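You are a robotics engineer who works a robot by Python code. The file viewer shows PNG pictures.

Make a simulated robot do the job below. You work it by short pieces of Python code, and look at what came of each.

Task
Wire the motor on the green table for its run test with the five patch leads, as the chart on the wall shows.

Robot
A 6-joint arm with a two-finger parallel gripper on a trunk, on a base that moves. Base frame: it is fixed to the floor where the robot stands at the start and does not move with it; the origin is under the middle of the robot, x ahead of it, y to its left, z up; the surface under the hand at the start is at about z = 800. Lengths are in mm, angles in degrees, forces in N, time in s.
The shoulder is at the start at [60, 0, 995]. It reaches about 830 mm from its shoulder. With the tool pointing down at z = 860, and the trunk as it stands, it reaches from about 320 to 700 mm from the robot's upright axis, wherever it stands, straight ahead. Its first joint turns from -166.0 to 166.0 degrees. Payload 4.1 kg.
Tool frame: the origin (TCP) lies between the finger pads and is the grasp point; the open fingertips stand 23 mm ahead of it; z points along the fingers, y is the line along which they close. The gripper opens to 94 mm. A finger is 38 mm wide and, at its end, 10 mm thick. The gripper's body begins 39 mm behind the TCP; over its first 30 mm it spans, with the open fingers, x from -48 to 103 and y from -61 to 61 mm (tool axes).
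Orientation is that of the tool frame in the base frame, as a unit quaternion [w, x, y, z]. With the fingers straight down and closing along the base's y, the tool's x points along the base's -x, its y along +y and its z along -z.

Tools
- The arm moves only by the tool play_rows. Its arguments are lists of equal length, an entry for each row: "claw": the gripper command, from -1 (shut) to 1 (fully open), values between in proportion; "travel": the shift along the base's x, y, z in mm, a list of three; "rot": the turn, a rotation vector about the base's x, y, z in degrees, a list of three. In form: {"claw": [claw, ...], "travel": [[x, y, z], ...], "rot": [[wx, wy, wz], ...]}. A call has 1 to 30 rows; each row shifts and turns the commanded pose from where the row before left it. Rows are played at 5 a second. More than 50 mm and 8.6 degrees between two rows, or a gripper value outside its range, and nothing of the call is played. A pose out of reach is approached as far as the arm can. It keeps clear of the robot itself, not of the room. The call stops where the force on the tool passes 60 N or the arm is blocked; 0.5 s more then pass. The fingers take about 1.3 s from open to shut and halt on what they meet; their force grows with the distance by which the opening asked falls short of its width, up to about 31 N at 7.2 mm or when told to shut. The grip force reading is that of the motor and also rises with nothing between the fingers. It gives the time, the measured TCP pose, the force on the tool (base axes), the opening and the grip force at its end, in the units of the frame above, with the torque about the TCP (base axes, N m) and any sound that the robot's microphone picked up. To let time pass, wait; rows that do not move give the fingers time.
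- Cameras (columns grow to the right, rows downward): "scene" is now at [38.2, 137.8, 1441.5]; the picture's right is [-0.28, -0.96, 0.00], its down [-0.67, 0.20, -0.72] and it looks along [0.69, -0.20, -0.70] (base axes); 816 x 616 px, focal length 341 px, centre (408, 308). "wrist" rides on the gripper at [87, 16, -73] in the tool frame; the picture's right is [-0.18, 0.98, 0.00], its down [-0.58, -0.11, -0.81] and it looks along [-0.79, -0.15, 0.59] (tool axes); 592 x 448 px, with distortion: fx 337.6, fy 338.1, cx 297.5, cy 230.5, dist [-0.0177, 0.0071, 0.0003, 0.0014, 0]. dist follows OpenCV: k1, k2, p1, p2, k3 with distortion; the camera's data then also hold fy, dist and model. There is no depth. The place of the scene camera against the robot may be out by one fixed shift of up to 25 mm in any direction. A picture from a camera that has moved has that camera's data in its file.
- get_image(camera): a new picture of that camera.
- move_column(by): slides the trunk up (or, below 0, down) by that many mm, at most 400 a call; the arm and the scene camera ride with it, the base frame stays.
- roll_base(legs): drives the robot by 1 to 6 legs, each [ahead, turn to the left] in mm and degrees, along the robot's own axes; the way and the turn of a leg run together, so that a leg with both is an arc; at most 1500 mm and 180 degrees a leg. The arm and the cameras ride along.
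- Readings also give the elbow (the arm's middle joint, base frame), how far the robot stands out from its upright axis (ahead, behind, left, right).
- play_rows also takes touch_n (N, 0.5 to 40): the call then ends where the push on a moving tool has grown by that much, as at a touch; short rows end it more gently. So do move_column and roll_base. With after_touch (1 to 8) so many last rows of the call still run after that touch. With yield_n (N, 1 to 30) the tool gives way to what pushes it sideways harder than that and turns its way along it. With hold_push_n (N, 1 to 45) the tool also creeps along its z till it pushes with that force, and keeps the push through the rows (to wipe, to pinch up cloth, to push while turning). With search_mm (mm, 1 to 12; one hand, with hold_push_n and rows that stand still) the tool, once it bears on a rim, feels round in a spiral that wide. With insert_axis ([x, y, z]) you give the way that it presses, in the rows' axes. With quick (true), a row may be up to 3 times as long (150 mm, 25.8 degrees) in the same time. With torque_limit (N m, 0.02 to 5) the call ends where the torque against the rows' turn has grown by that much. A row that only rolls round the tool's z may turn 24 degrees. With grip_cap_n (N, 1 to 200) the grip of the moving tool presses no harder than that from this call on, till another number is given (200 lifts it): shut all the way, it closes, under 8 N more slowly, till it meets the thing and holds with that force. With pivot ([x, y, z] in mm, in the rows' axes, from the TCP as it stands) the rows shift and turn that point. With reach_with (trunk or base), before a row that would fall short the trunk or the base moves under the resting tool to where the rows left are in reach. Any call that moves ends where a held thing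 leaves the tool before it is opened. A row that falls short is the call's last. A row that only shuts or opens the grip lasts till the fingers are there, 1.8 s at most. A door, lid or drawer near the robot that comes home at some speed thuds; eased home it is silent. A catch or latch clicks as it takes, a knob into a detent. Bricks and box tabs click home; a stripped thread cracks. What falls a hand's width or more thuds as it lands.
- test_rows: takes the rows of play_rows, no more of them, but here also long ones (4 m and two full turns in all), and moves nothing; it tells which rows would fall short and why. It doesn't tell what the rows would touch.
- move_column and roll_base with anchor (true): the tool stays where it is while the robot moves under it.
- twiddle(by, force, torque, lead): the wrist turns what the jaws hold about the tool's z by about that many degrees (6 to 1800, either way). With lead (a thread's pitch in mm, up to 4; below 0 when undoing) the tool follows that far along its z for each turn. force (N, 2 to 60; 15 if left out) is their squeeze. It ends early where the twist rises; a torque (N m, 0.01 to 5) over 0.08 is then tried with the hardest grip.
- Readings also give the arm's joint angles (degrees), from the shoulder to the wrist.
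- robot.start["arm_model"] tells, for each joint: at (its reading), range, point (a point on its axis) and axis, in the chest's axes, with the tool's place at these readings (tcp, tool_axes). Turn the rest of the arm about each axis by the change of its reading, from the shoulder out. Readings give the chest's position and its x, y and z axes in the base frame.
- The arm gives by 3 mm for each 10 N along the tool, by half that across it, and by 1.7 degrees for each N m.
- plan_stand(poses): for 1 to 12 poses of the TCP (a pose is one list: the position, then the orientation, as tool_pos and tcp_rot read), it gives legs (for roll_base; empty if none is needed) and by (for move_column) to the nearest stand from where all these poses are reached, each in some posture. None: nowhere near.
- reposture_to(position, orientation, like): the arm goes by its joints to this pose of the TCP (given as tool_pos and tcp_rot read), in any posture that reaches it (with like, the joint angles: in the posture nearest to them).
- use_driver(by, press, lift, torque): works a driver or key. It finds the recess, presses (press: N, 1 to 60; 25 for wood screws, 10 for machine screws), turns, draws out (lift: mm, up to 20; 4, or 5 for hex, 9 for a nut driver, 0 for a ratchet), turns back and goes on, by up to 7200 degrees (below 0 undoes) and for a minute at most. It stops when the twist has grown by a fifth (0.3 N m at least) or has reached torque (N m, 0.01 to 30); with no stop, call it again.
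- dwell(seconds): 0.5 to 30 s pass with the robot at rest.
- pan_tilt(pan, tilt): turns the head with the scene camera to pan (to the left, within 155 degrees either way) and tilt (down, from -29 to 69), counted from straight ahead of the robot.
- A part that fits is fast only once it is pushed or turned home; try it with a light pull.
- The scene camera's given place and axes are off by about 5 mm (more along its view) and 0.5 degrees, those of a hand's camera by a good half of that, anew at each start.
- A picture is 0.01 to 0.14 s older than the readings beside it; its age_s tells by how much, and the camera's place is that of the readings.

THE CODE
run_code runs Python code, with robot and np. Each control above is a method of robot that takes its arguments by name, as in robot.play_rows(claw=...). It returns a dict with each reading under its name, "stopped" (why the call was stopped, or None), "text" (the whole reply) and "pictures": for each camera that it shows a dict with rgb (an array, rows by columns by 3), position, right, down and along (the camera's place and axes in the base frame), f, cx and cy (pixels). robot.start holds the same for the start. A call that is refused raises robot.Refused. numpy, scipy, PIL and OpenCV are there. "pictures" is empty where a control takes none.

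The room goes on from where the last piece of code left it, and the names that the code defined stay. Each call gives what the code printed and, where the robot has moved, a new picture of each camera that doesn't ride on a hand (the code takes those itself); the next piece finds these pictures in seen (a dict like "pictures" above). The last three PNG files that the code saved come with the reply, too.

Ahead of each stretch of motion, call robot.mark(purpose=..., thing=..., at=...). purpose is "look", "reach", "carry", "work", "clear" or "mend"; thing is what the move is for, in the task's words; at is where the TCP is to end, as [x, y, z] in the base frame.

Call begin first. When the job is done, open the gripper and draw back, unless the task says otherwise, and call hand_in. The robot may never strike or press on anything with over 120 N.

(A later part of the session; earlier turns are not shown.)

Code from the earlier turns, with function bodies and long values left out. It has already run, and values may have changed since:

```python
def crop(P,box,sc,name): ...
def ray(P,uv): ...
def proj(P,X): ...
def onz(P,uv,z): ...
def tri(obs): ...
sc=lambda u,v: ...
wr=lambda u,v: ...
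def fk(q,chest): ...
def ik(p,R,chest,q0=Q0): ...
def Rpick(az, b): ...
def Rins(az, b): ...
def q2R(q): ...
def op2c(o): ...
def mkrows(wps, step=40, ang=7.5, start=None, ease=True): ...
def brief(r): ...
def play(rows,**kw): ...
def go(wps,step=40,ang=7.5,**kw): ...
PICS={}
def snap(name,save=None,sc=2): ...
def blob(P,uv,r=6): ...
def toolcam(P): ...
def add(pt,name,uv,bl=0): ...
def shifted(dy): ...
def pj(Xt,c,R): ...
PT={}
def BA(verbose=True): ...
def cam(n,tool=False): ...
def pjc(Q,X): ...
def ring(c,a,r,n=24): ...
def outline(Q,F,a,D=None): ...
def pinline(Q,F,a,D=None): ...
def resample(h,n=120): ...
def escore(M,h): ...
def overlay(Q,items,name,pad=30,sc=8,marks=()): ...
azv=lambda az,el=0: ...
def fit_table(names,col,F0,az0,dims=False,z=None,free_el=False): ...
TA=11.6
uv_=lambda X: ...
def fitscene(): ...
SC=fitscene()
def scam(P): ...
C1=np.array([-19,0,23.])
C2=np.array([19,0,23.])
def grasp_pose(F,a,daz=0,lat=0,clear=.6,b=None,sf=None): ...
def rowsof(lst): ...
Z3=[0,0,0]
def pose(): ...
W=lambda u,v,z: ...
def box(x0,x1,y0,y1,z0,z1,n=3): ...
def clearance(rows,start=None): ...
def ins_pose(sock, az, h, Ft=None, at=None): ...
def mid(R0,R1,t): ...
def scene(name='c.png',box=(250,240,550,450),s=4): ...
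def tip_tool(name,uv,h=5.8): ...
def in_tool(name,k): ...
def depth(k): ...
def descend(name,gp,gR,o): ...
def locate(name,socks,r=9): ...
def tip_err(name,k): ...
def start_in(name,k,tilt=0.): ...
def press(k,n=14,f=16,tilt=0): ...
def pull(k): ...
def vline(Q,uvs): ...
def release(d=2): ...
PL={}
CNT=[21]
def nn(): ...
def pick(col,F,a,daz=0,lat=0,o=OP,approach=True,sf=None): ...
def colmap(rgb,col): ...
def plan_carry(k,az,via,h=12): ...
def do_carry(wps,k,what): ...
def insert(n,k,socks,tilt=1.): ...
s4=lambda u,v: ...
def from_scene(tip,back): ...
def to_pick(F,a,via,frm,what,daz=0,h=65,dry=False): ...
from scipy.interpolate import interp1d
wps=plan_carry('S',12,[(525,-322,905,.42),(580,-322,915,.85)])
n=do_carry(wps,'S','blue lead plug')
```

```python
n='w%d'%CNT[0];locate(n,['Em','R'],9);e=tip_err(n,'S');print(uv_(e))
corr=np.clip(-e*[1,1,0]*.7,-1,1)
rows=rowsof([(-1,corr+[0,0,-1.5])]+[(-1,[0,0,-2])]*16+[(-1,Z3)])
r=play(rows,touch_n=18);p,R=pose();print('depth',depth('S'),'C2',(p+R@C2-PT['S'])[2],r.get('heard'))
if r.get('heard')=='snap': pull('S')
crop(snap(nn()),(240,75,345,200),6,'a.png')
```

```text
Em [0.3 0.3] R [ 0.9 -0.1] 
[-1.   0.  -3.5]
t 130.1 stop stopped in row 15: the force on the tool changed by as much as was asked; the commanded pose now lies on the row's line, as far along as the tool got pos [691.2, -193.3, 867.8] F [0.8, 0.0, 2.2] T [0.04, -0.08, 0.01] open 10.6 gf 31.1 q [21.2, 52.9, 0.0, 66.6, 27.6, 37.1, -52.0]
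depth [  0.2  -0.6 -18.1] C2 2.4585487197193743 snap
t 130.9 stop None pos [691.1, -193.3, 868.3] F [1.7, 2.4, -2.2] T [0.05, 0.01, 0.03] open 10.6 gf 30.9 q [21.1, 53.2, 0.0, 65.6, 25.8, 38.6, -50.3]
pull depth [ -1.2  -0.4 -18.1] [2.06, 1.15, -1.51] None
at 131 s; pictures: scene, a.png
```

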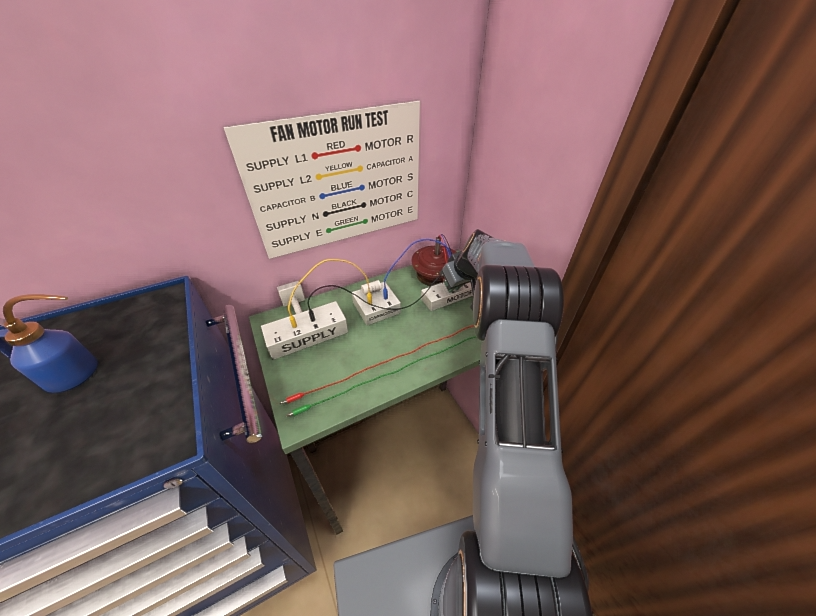

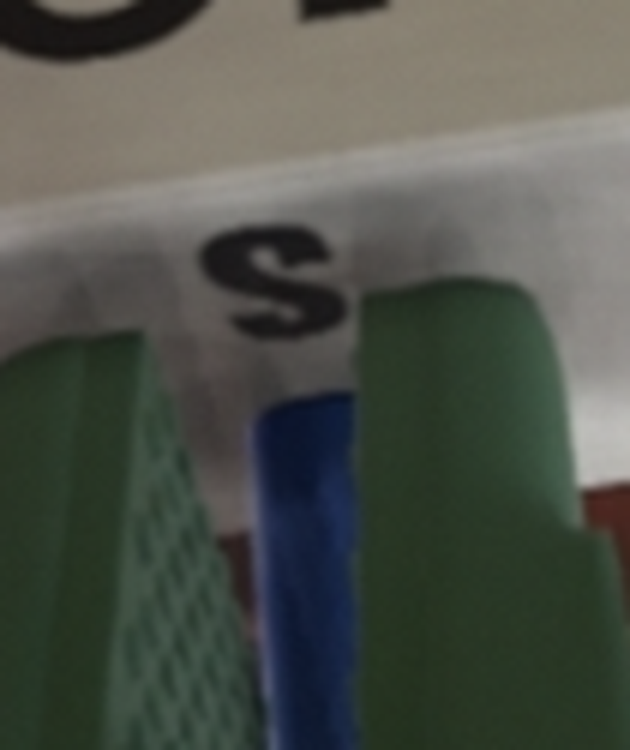

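```python
Fr,ar=PL['rR']
n=to_pick(Fr,ar,[(585,-335,920,.05),(545,-375,925,.55)],'blue plug in MOTOR S','red lead, right plug',h=50)
if n:
    Fr,ar,x=fit_table([n],'r',Fr,TA-90);print(uv_(Fr),x[2]-TA);overlay(cam(n),[(Fr,ar)],'b.png')
```

```text
18 {} every row is in reach
t 132.0 stop None pos [690.6, -193.2, 869.6] F [-1.2, 0.1, -0.4] T [0.02, -0.01, -0.04] open 24.8 gf 0.0 q [21.2, 53.3, 0.0, 65.3, 25.8, 38.8, -50.3]
t 136.0 stop None pos [600.1, -286.3, 878.7] F [0.2, -0.1, -0.3] T [-0.03, -0.03, 0.01] open 24.8 gf 0.0 q [15.1, 48.6, 0.0, 85.0, -83.1, 50.6, -56.5]
  err [-0.3  1.1  0.2] [0.3 0.2 0.4]
r fit [ 609.5 -328.7  -77.9] score 0.49
[ 531.  -444.6  806. ] -89.53549456076965
at 136 s; pictures: scene, a.png, c.png, b.png
```

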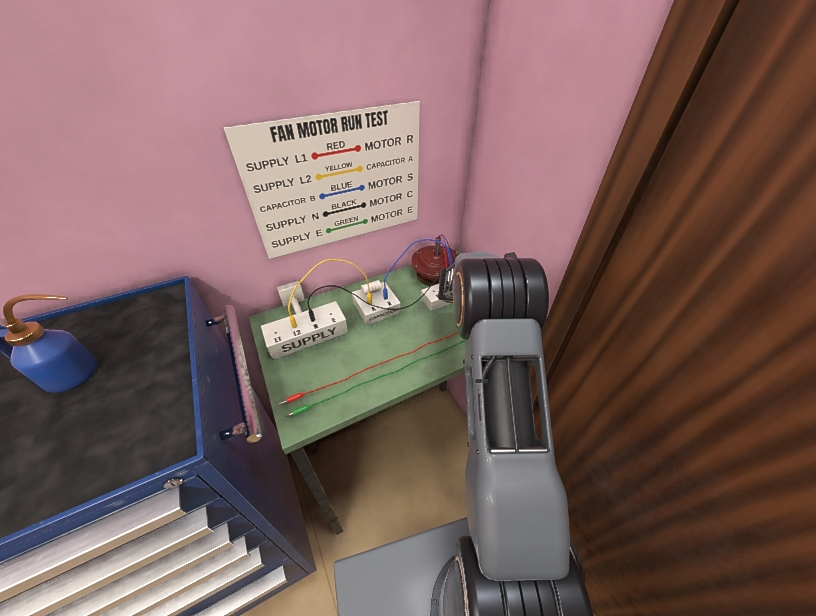

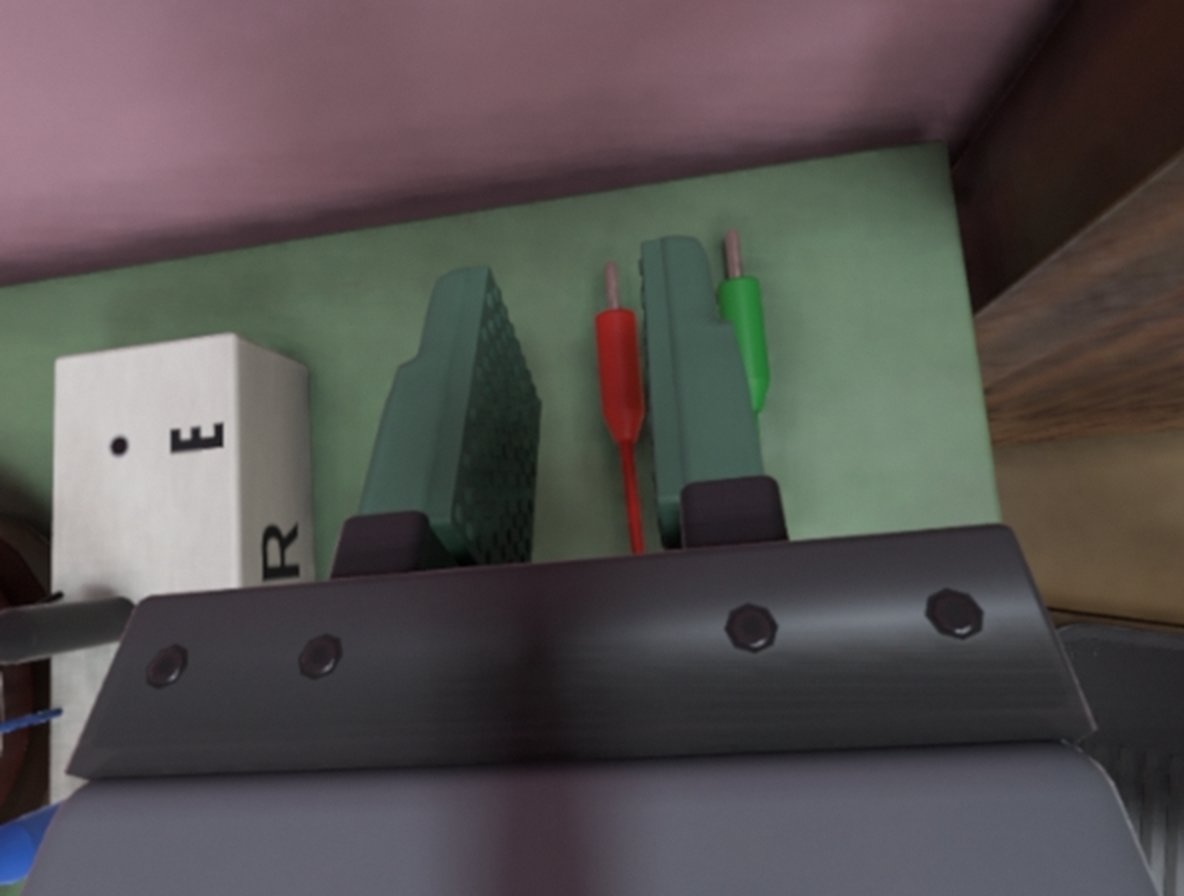

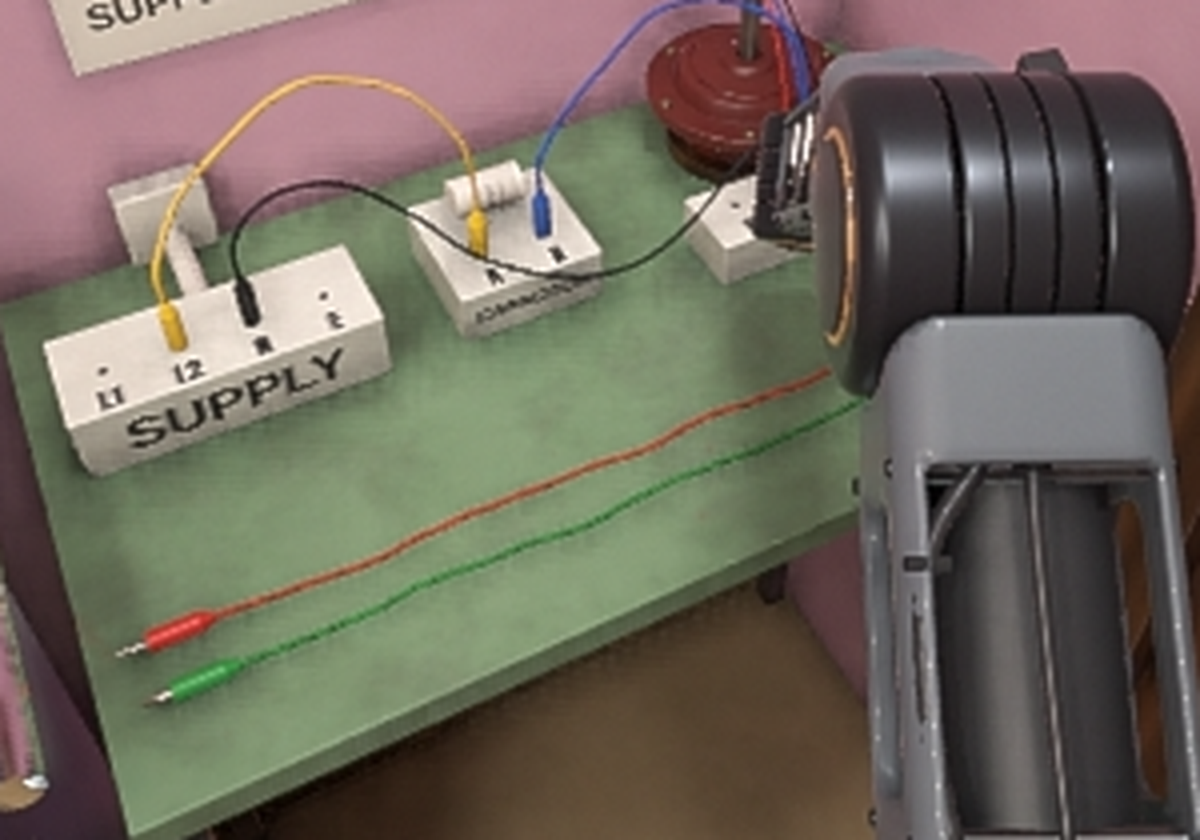

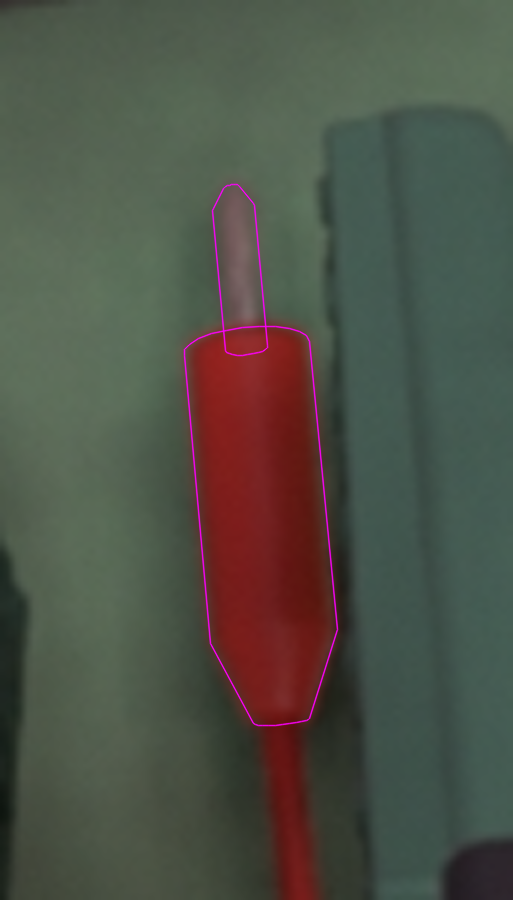

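```python
def descend(name,gp,gR,o):
    P=PICS[name];st=(P.get('vp',P['tp']),P.get('vR',P['tR']))
    rows=mkrows([(gp+[0,0,2.5],gR,o)],step=4,start=st,ease=False)
    for dz in(-1.7,-1.4,0,0): rows['claw'].append(o);rows['travel'].append([0,0,dz]);rows['rot'].append([0,0,0])
    r=play(rows,touch_n=4);p,R=pose();print('C1',uv_(p+R@C1),r.get('mean force'));return r
n=pick('r',Fr,ar,o=op2c(23))
```

```text
t 137.4 stop None pos [602.6, -298.3, 840.9] F [-0.4, 0.7, 0.2] T [0.0, -0.01, 0.0] open 22.6 gf 0.0 q [16.0, 54.3, 0.0, 82.2, -86.4, 50.4, -52.2]
  err [ 0.2 -0.9 -1.6] [-0.3 -0.1 -0.4]
r fit [ 609.2 -329.   -78.5] score 0.39
moved [-0.4 -0.2  0. ] -90.10516617326334
t 138.9 stop None pos [601.9, -297.1, 828.9] F [0.0, -0.6, 0.2] T [0.03, 0.0, -0.01] open 23.3 gf 0.0 q [16.1, 55.3, 0.0, 82.4, -87.3, 49.6, -51.0]
C1 [ 530.2 -422.2  801. ] [-0.03, -0.32, 0.0]
t 140.3 stop None pos [601.9, -297.1, 828.8] F [0.4, 0.1, -0.5] T [-0.04, -0.01, 0.01] open 10.7 gf 31.1 q [16.1, 55.3, 0.0, 82.4, -87.3, 49.6, -51.0]
at 140 s; pictures: scene, a.png, b.png
```

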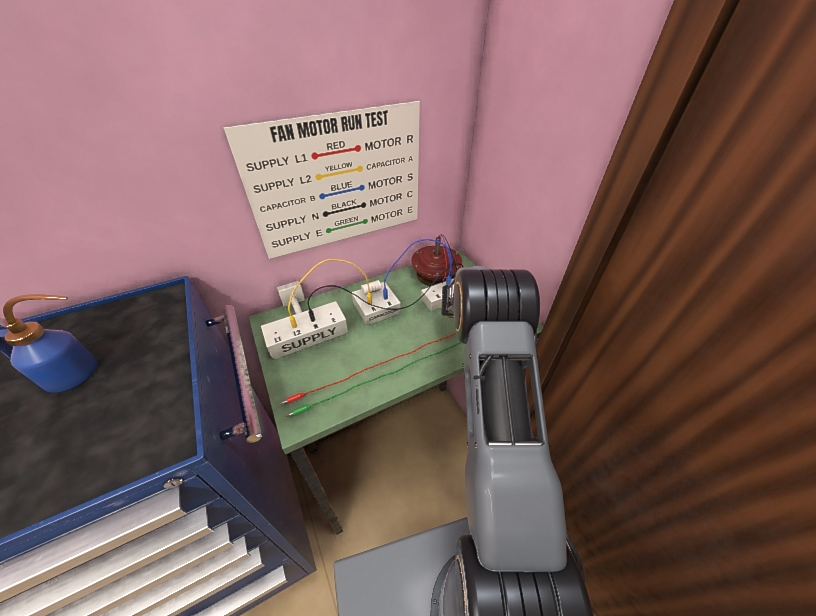

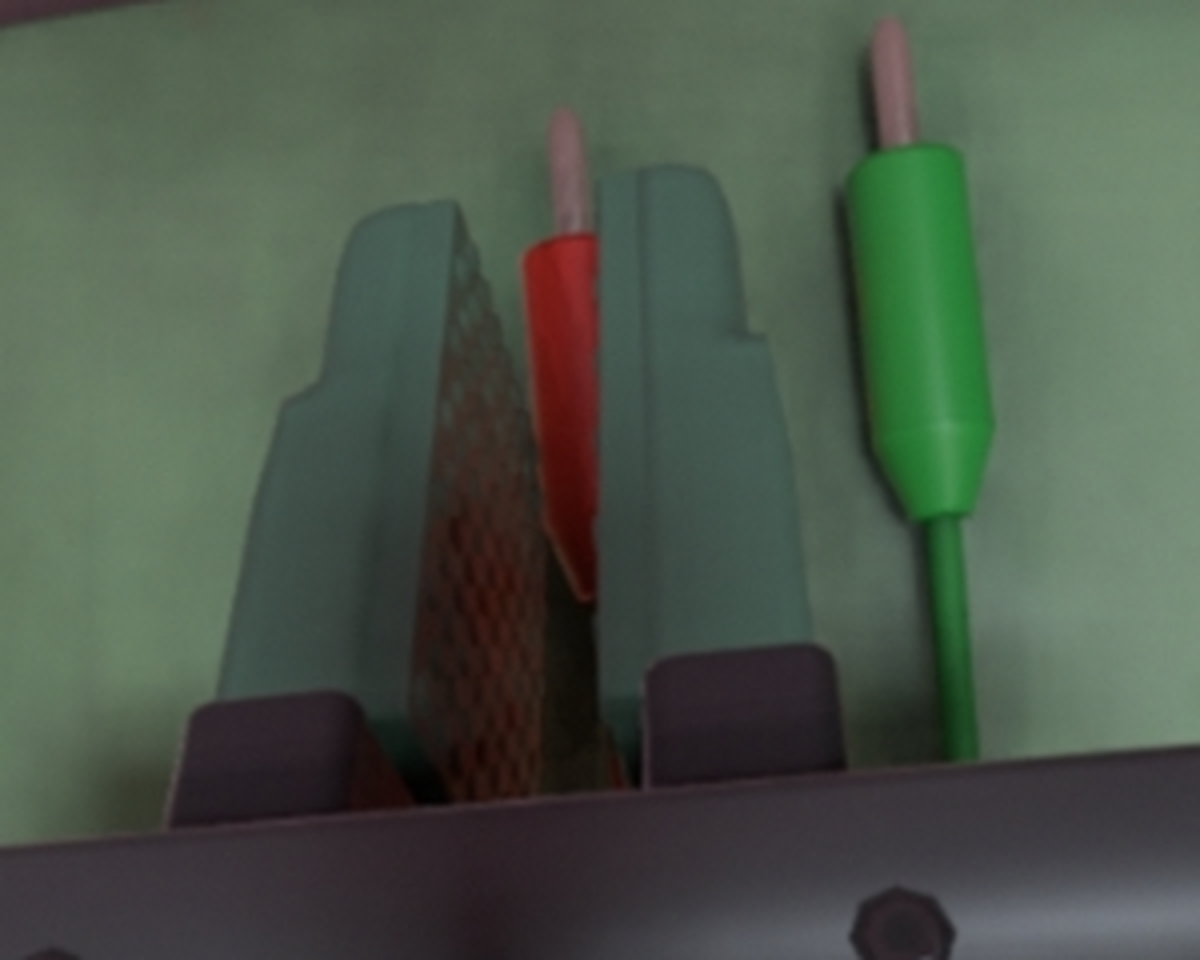

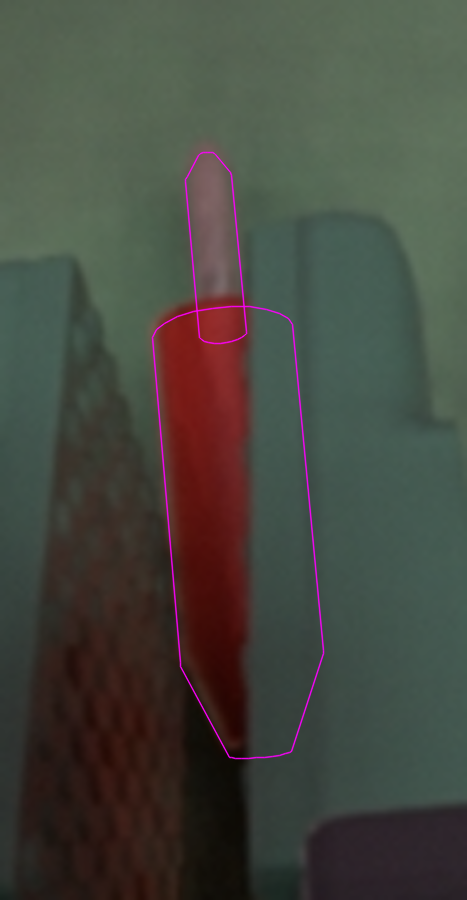

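```python
tt=tip_tool(n,(150+563/4-.5,80+104/4-.5),5.3)
nS='w%d'%(CNT[0]-3);crop(PICS[nS],(0,0,592,448),2,'a.png');S=scene('b.png',(390,250,470,320),12)
print(PICS[nS]['tp'])
```

```text
tip s 40.0 y -0.1
[ 691.  -192.6  868.6]
at 140 s; pictures: a.png, b.png
```

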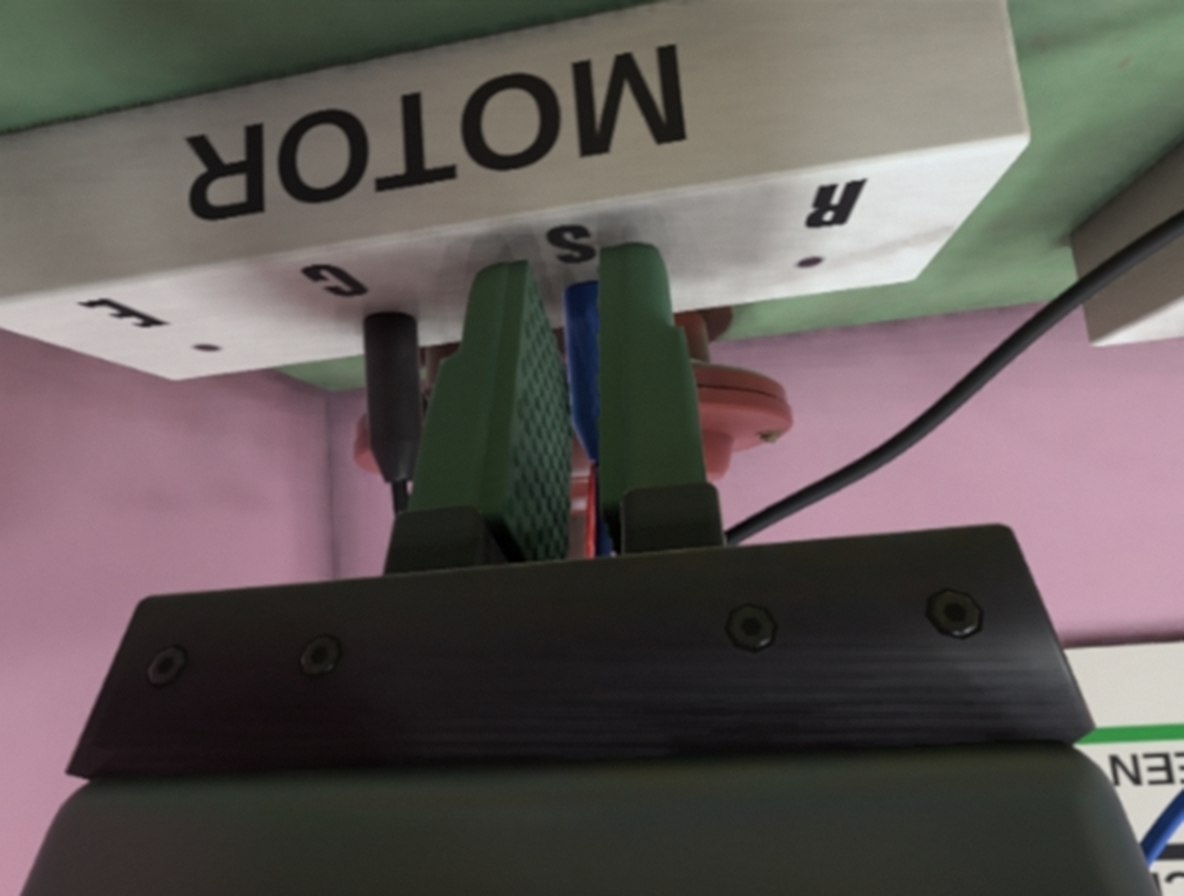

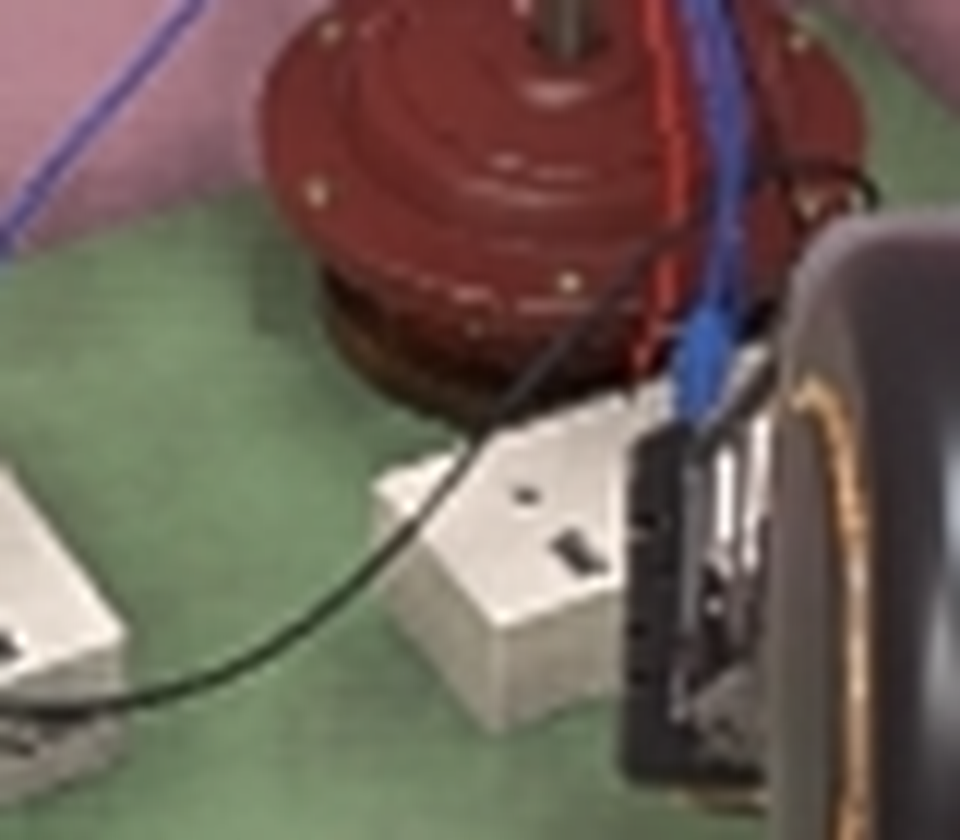

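```python
cur=np.array([wr(*p) for p in [(730,538),(800,500),(870,463),(920,428),(980,376),(1050,316),(1120,262),(1180,220)]])
cur=interp1d(np.arange(len(cur)),cur,axis=0)(np.linspace(0,len(cur)-1,600))
for uv in [(640,262),(580,325),(530,378),(470,455),(410,530),(340,600),(260,660)]:
    X=np.array([onz(SC,(390+uv[0]/12-.5,250+uv[1]/12-.5),z) for z in np.arange(805,980,.5)]);u=pjc(cam(nS),X);d=np.linalg.norm(u[:,None]-cur[None],axis=2).min(1);print(uv_(X[d.argmin()]),round(d.min(),1))
wps=plan_carry('R',12,[(550,-370,905,.45),(590,-305,905,.85)],h=8)
wps[-2]=(wps[-1][0]+W(-22,0,2),)+wps[-2][1:]
```

```text
[ 664.5 -308.3  892.5] 13.4
[ 660.9 -291.4  883.5] 0.7
[ 656.4 -276.2  877.5] 0.8
[ 651.9 -259.   865.5] 0.3
[ 648.  -242.2  853.5] 0.3
[ 646.5 -224.2  841.5] 5.0
[ 657.8 -210.7  820. ] 50.9
19 {} every row is in reach
at 140 s; pictures: scene
```

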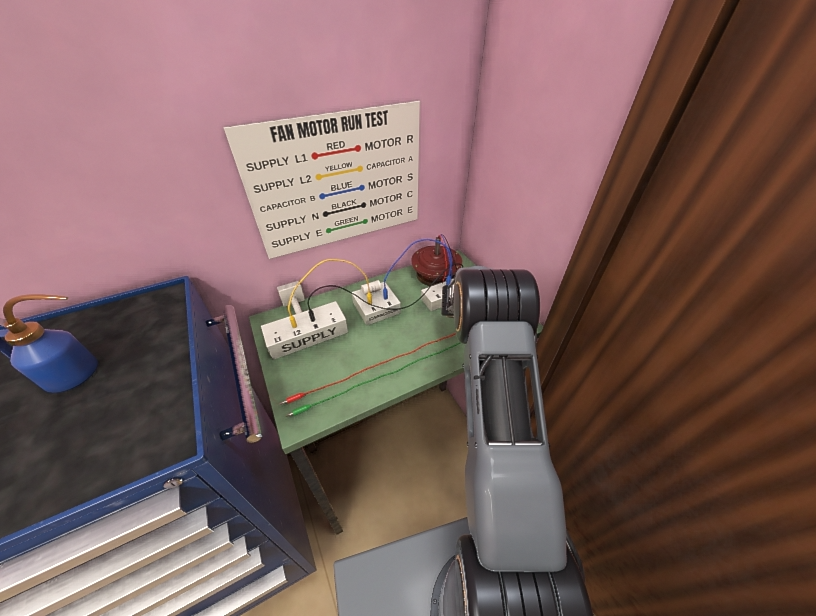

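```python
print(clearance(mkrows(wps,step=32)))
n=do_carry(wps,'R','red lead plug')
```

```text
{}
t 144.6 stop None pos [684.0, -146.5, 892.8] F [0.0, 0.6, 0.3] T [-0.02, -0.01, 0.03] open 10.7 gf 31.2 q [17.0, 46.8, 0.0, 72.9, 24.1, 36.1, -45.6]
  err [ 0.9  1.  -1.4] [-0.1  0.2  0.1]
at 145 s; pictures: scene, a.png, b.png, c.png
```

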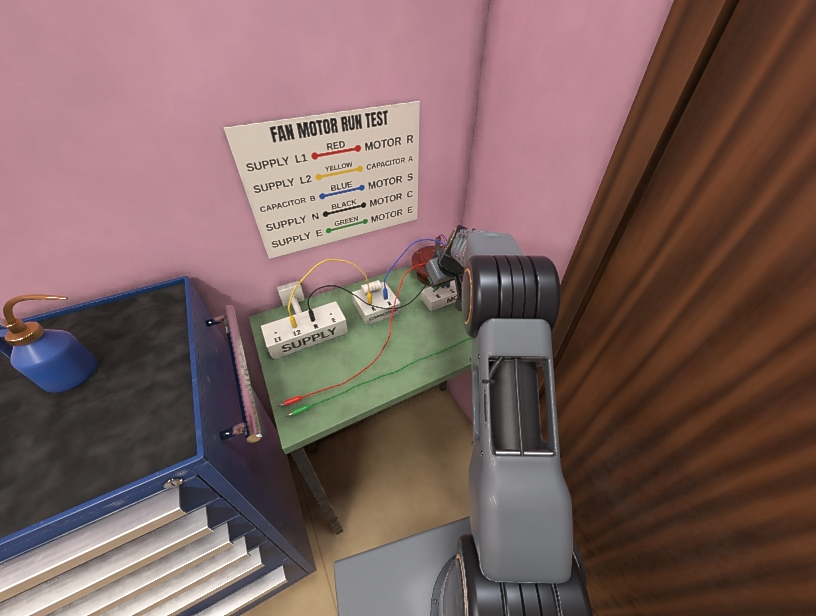

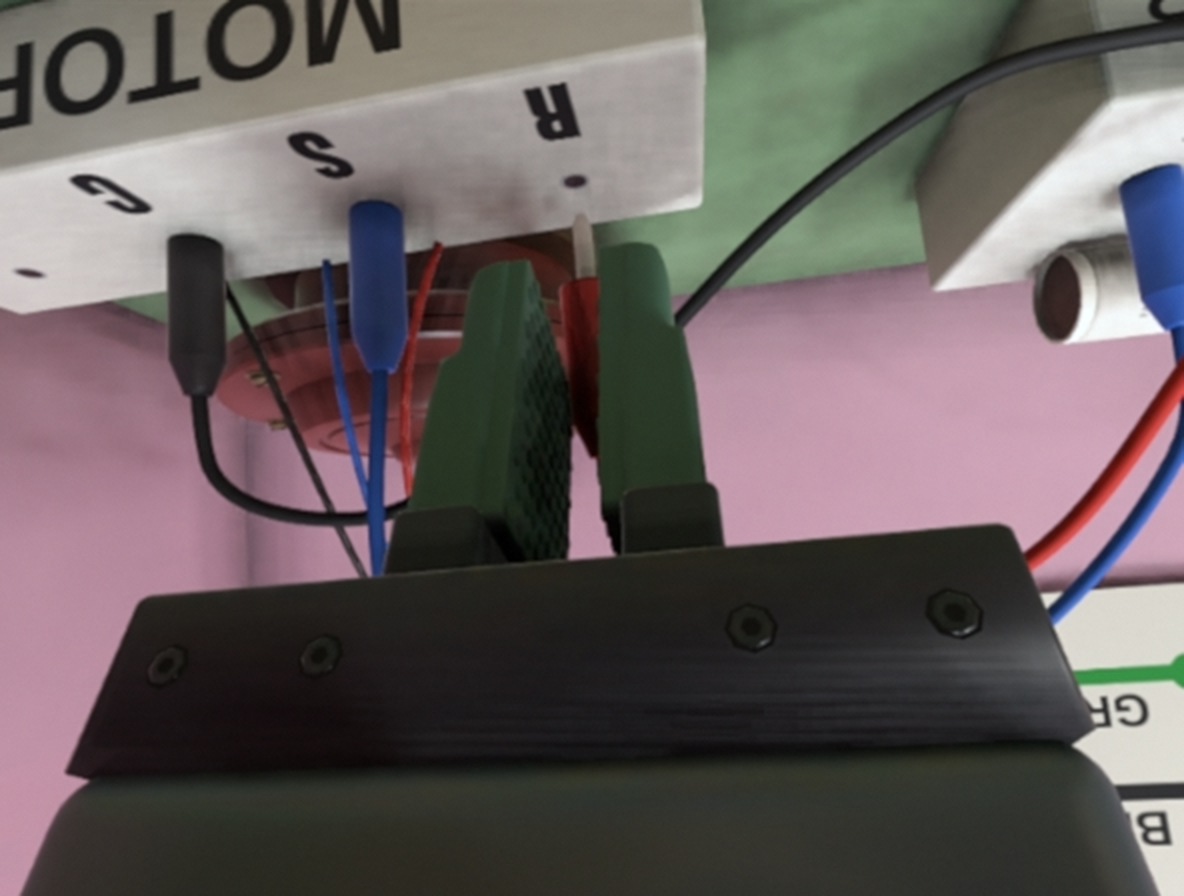

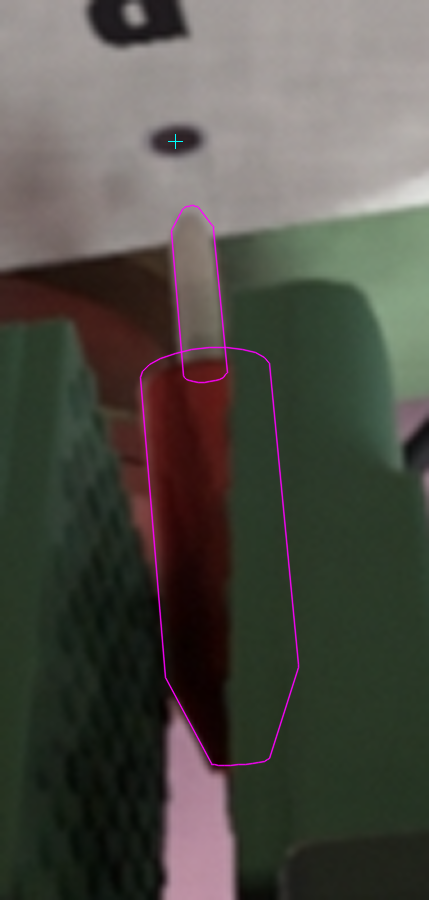

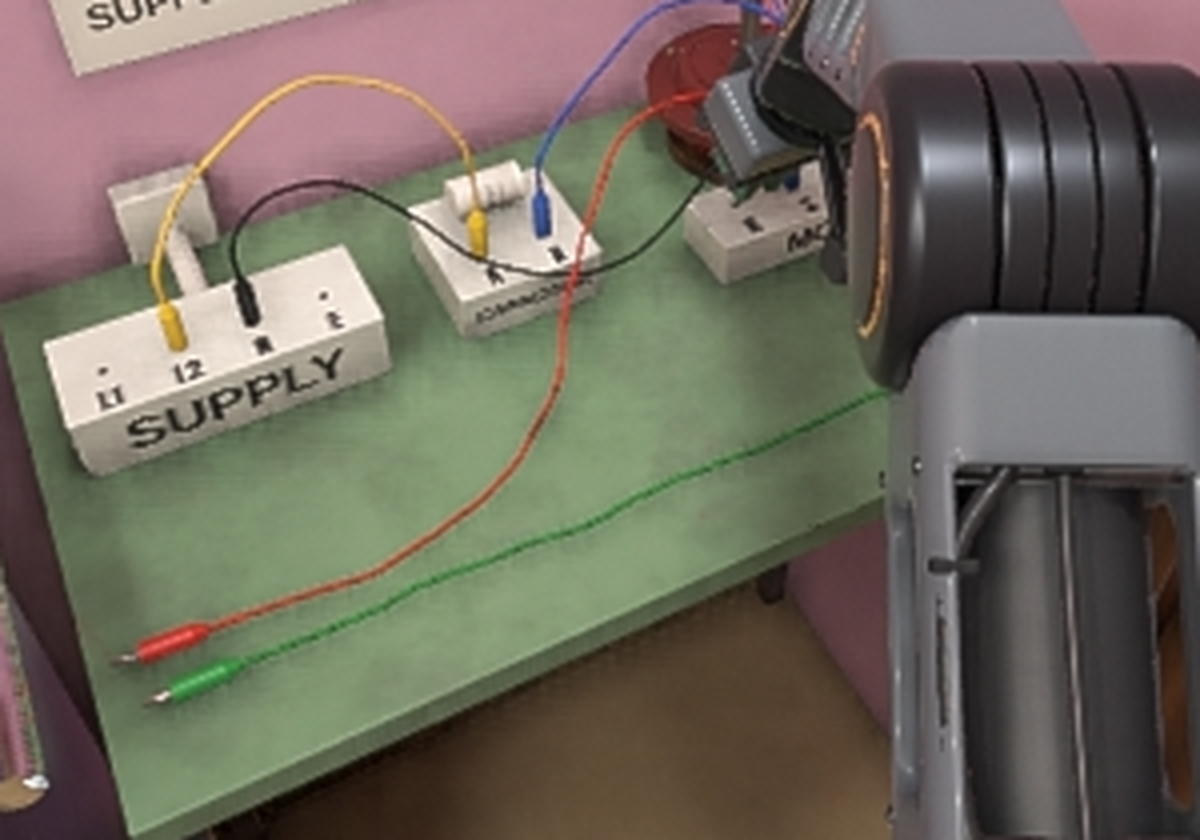

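```python
tt=tip_tool(n,(290.3,105.8),5.3)
print(insert(n,'R',['Em','R'],tilt=0));S=scene()
```

```text
tip s 39.9 y -0.0
Em [-0.   0.1] R [ 0.2 -0.1] 
tip-sock [1.  0.6 6.6]
t 147.0 stop None pos [682.3, -146.6, 881.1] F [1.0, 1.0, 2.1] T [0.06, -0.16, 0.01] open 10.7 gf 31.7 q [17.3, 47.5, 0.0, 74.2, 26.1, 34.1, -48.1]
depth [-0.8  0.3 -5.6]
t 150.0 stop stopped in row 12: the force on the tool changed by as much as was asked; the commanded pose now lies on the row's line, as far along as the tool got pos [682.9, -147.8, 867.7] F [0.7, 0.8, 3.1] T [0.0, -0.14, 0.03] open 10.7 gf 30.6 q [17.3, 48.5, 0.0, 74.9, 28.2, 32.3, -50.3]
depth [  0.1   0.2 -18.3] C2 2.1 heard snap
t 150.9 stop None pos [682.1, -147.6, 867.8] F [1.2, -0.1, -4.9] T [-0.06, 0.08, 0.0] open 10.7 gf 30.8 q [17.1, 48.8, 0.0, 73.7, 25.6, 33.9, -47.8]
pull depth [ -1.3   0.3 -18.2] [1.39, -0.32, -4.23] None
True
at 151 s; pictures: scene, a.png, c.png
```

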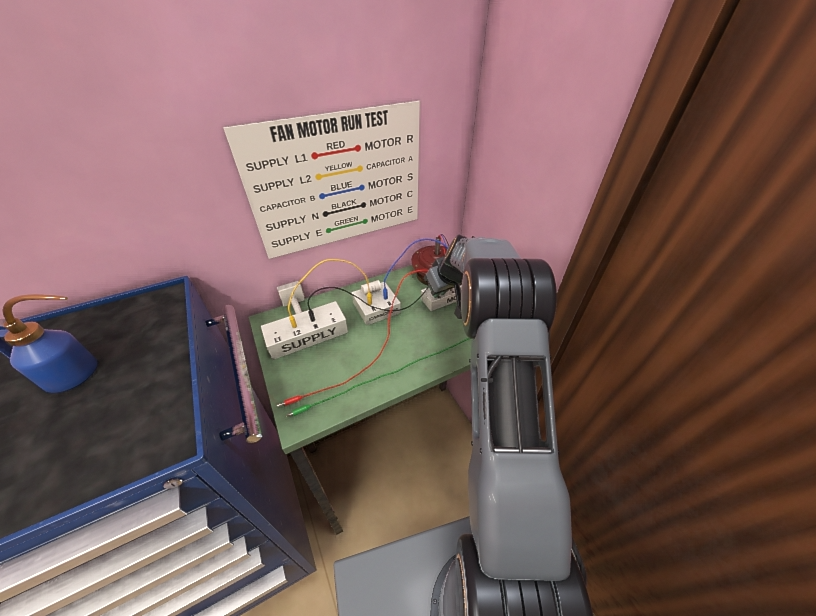

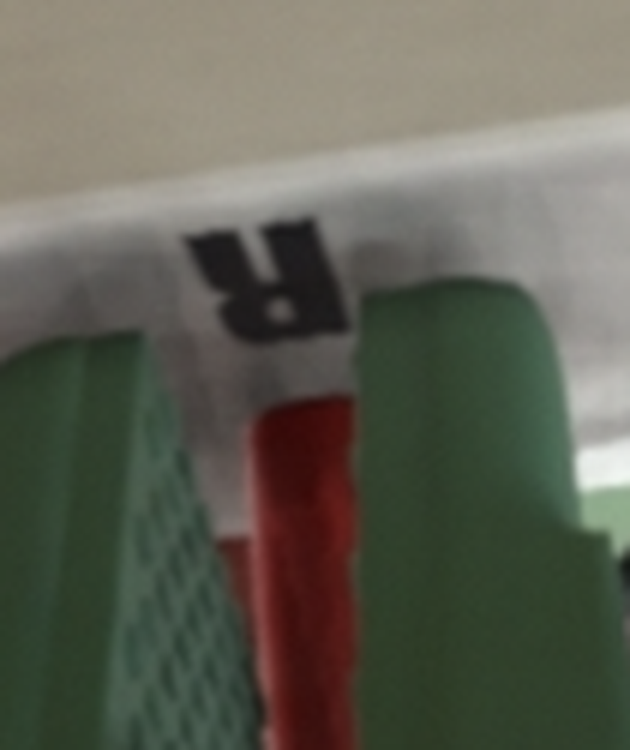

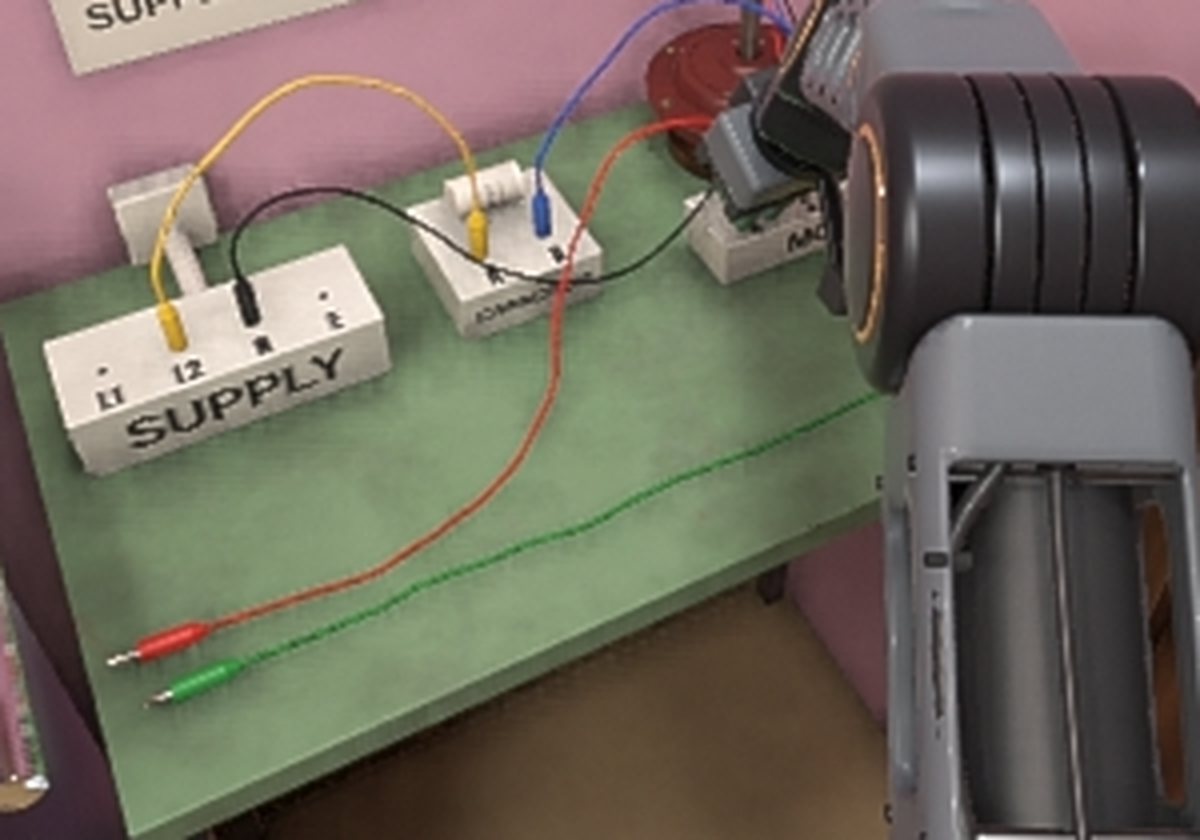

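```python
Fr,ar=from_scene((108,662),(208,628));Fg,ag=from_scene((146,706),(243,665))
for uv in [(260,612),(370,575),(440,530),(510,470)]: print(uv_(onz(SC,s4(*uv),802)))
Fg,ag,x=fit_table(['w2','w3'],'g',Fg,101);print(uv_(Fg),x[2]-TA)
n=to_pick(Fg,ag,[(570,-275,935,0),(505,-90,965,.55)],'red plug in MOTOR R','green lead, left plug',h=55)
if n:
    Fg,ag,x=fit_table([n],'g',Fg,x[2]);print(uv_(Fg),x[2]-TA);overlay(cam(n),[(Fg,ag),(Fr,ar)],'b.png')
```

```text
face [528.6 160.3 806. ] az 85.40422924575482 len 51.574561335252945
face [495.7 149.4 806. ] az 89.9469767537971 len 50.094416869134044
[525.3  97.2 802. ]
[520.2  36.6 802. ]
[530.4  -9.  802. ]
[551.3 -61.9 802. ]
g fit [455.7 247.5 102.5] score 0.31
[496.2 150.8 806. ] 90.94269864949696
20 {} every row is in reach
t 152.2 stop None pos [682.2, -147.5, 867.8] F [-0.5, 0.6, 0.4] T [-0.01, 0.0, 0.01] open 24.7 gf 0.0 q [17.1, 48.7, 0.0, 74.1, 26.0, 33.3, -48.3]
t 156.7 stop None pos [464.4, 205.6, 886.1] F [-0.8, -0.7, -0.4] T [0.05, 0.02, -0.03] open 24.7 gf 0.1 q [-7.3, 36.3, 0.0, 107.7, 67.4, 69.1, 39.0]
  err [-0.6 -0.5  2.3] [-0.   0.2 -0.1]
g fit [455.9 247.9 101.3] score 0.37
[496.4 151.1 806. ] 89.6692502934807
at 157 s; pictures: scene, a.png, c.png, b.png
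```

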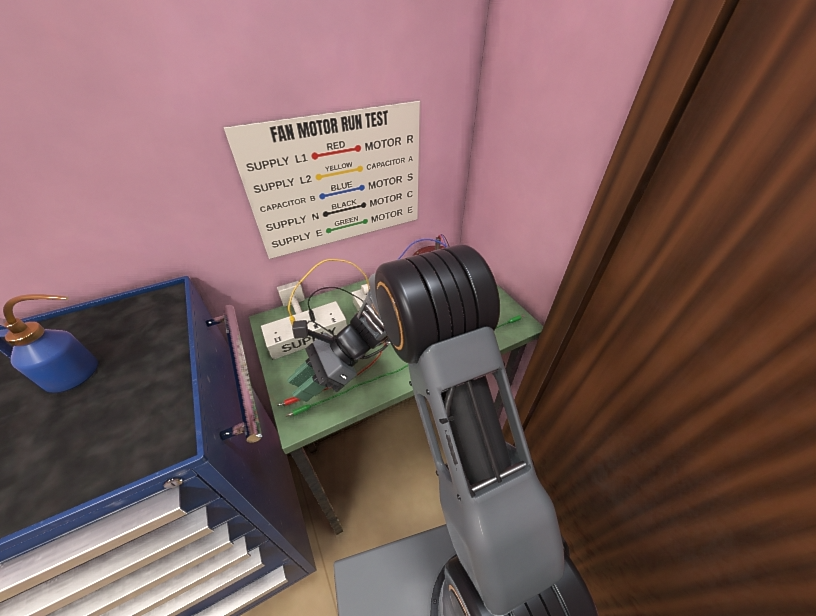

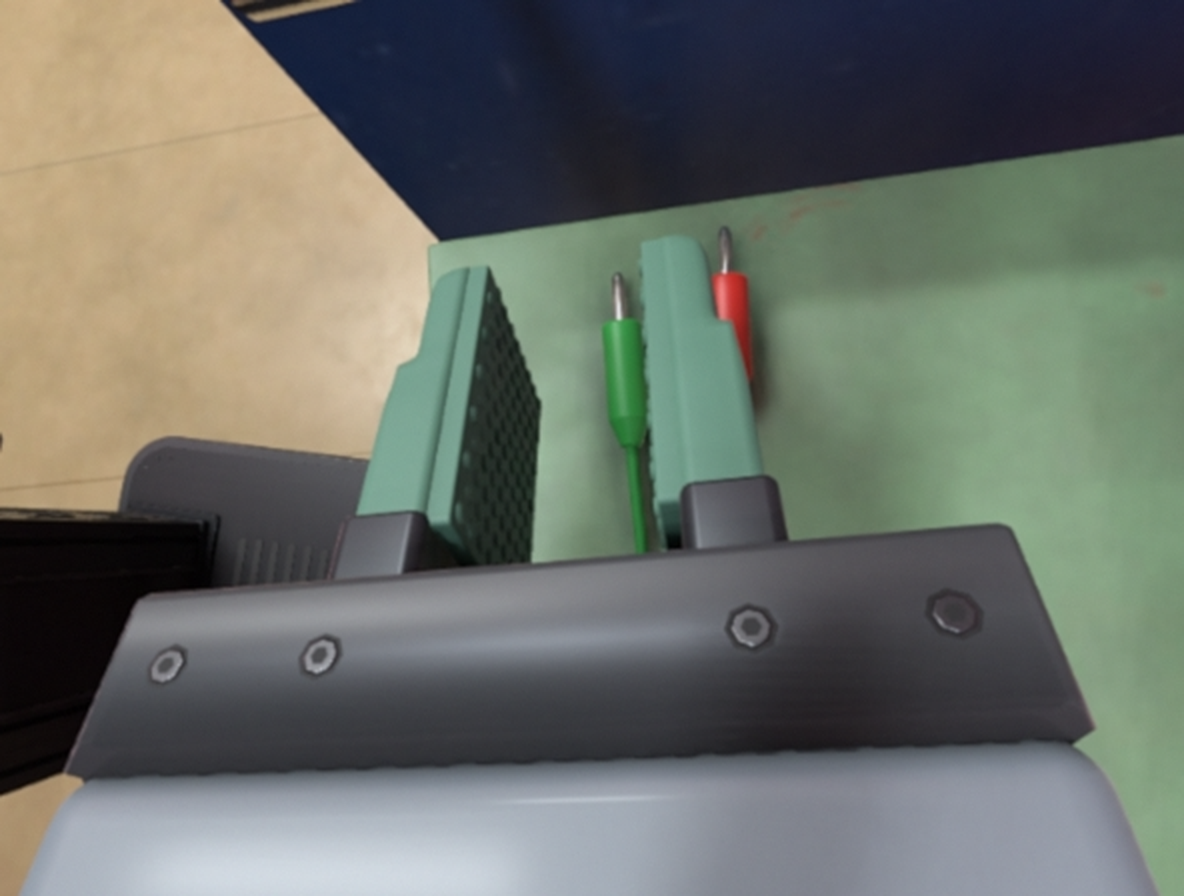

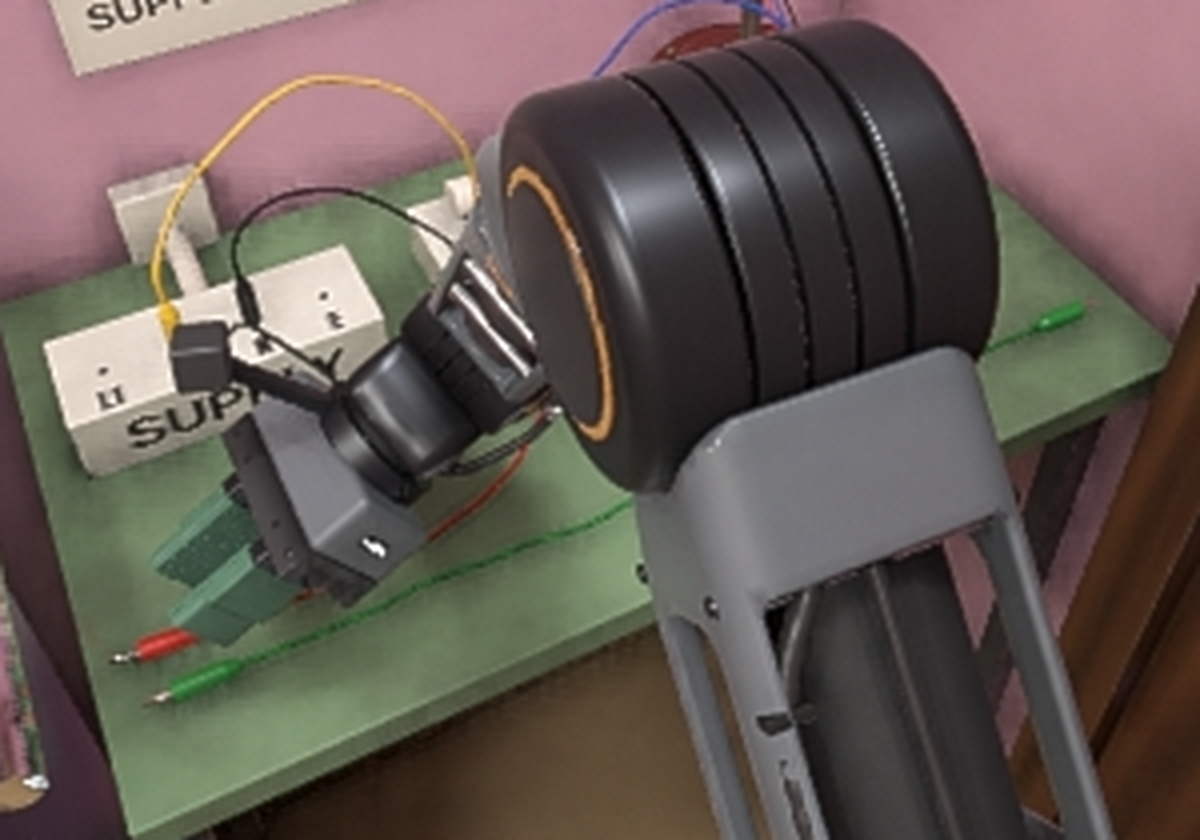

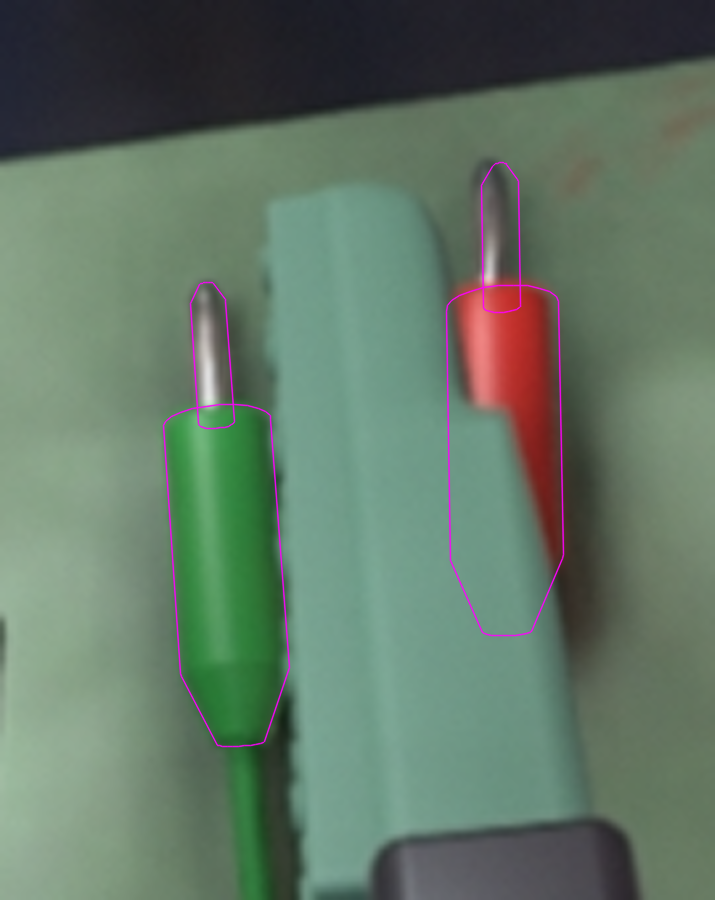

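```python
n=pick('g',Fg,ag,o=op2c(20),lat=-.5)
```

```text
t 157.6 stop None pos [462.1, 215.1, 843.6] F [0.2, 0.5, -0.6] T [0.01, 0.0, -0.01] open 20.5 gf 0.1 q [-8.7, 41.7, 0.0, 108.0, 71.7, 65.5, 33.4]
  err [-0.  -0.4  0.7] [-0.1 -0.3  0. ]
g fit [455.7 247.6 102. ] score 0.35
moved [-0.2 -0.2  0. ] 90.37344740272374
t 159.6 stop stopped in row 7: the force on the tool changed by as much as was asked; the commanded pose now lies on the row's line, as far along as the tool got pos [462.4, 216.1, 826.8] F [0.5, 0.0, 0.2] T [-0.02, 0.0, 0.03] open 20.5 gf 0.1 q [-8.6, 44.2, 0.0, 106.9, 72.2, 65.4, 32.4]
C1 [496.6 129.  799.4] None
CHECK
at 160 s; pictures: scene, a.png
```

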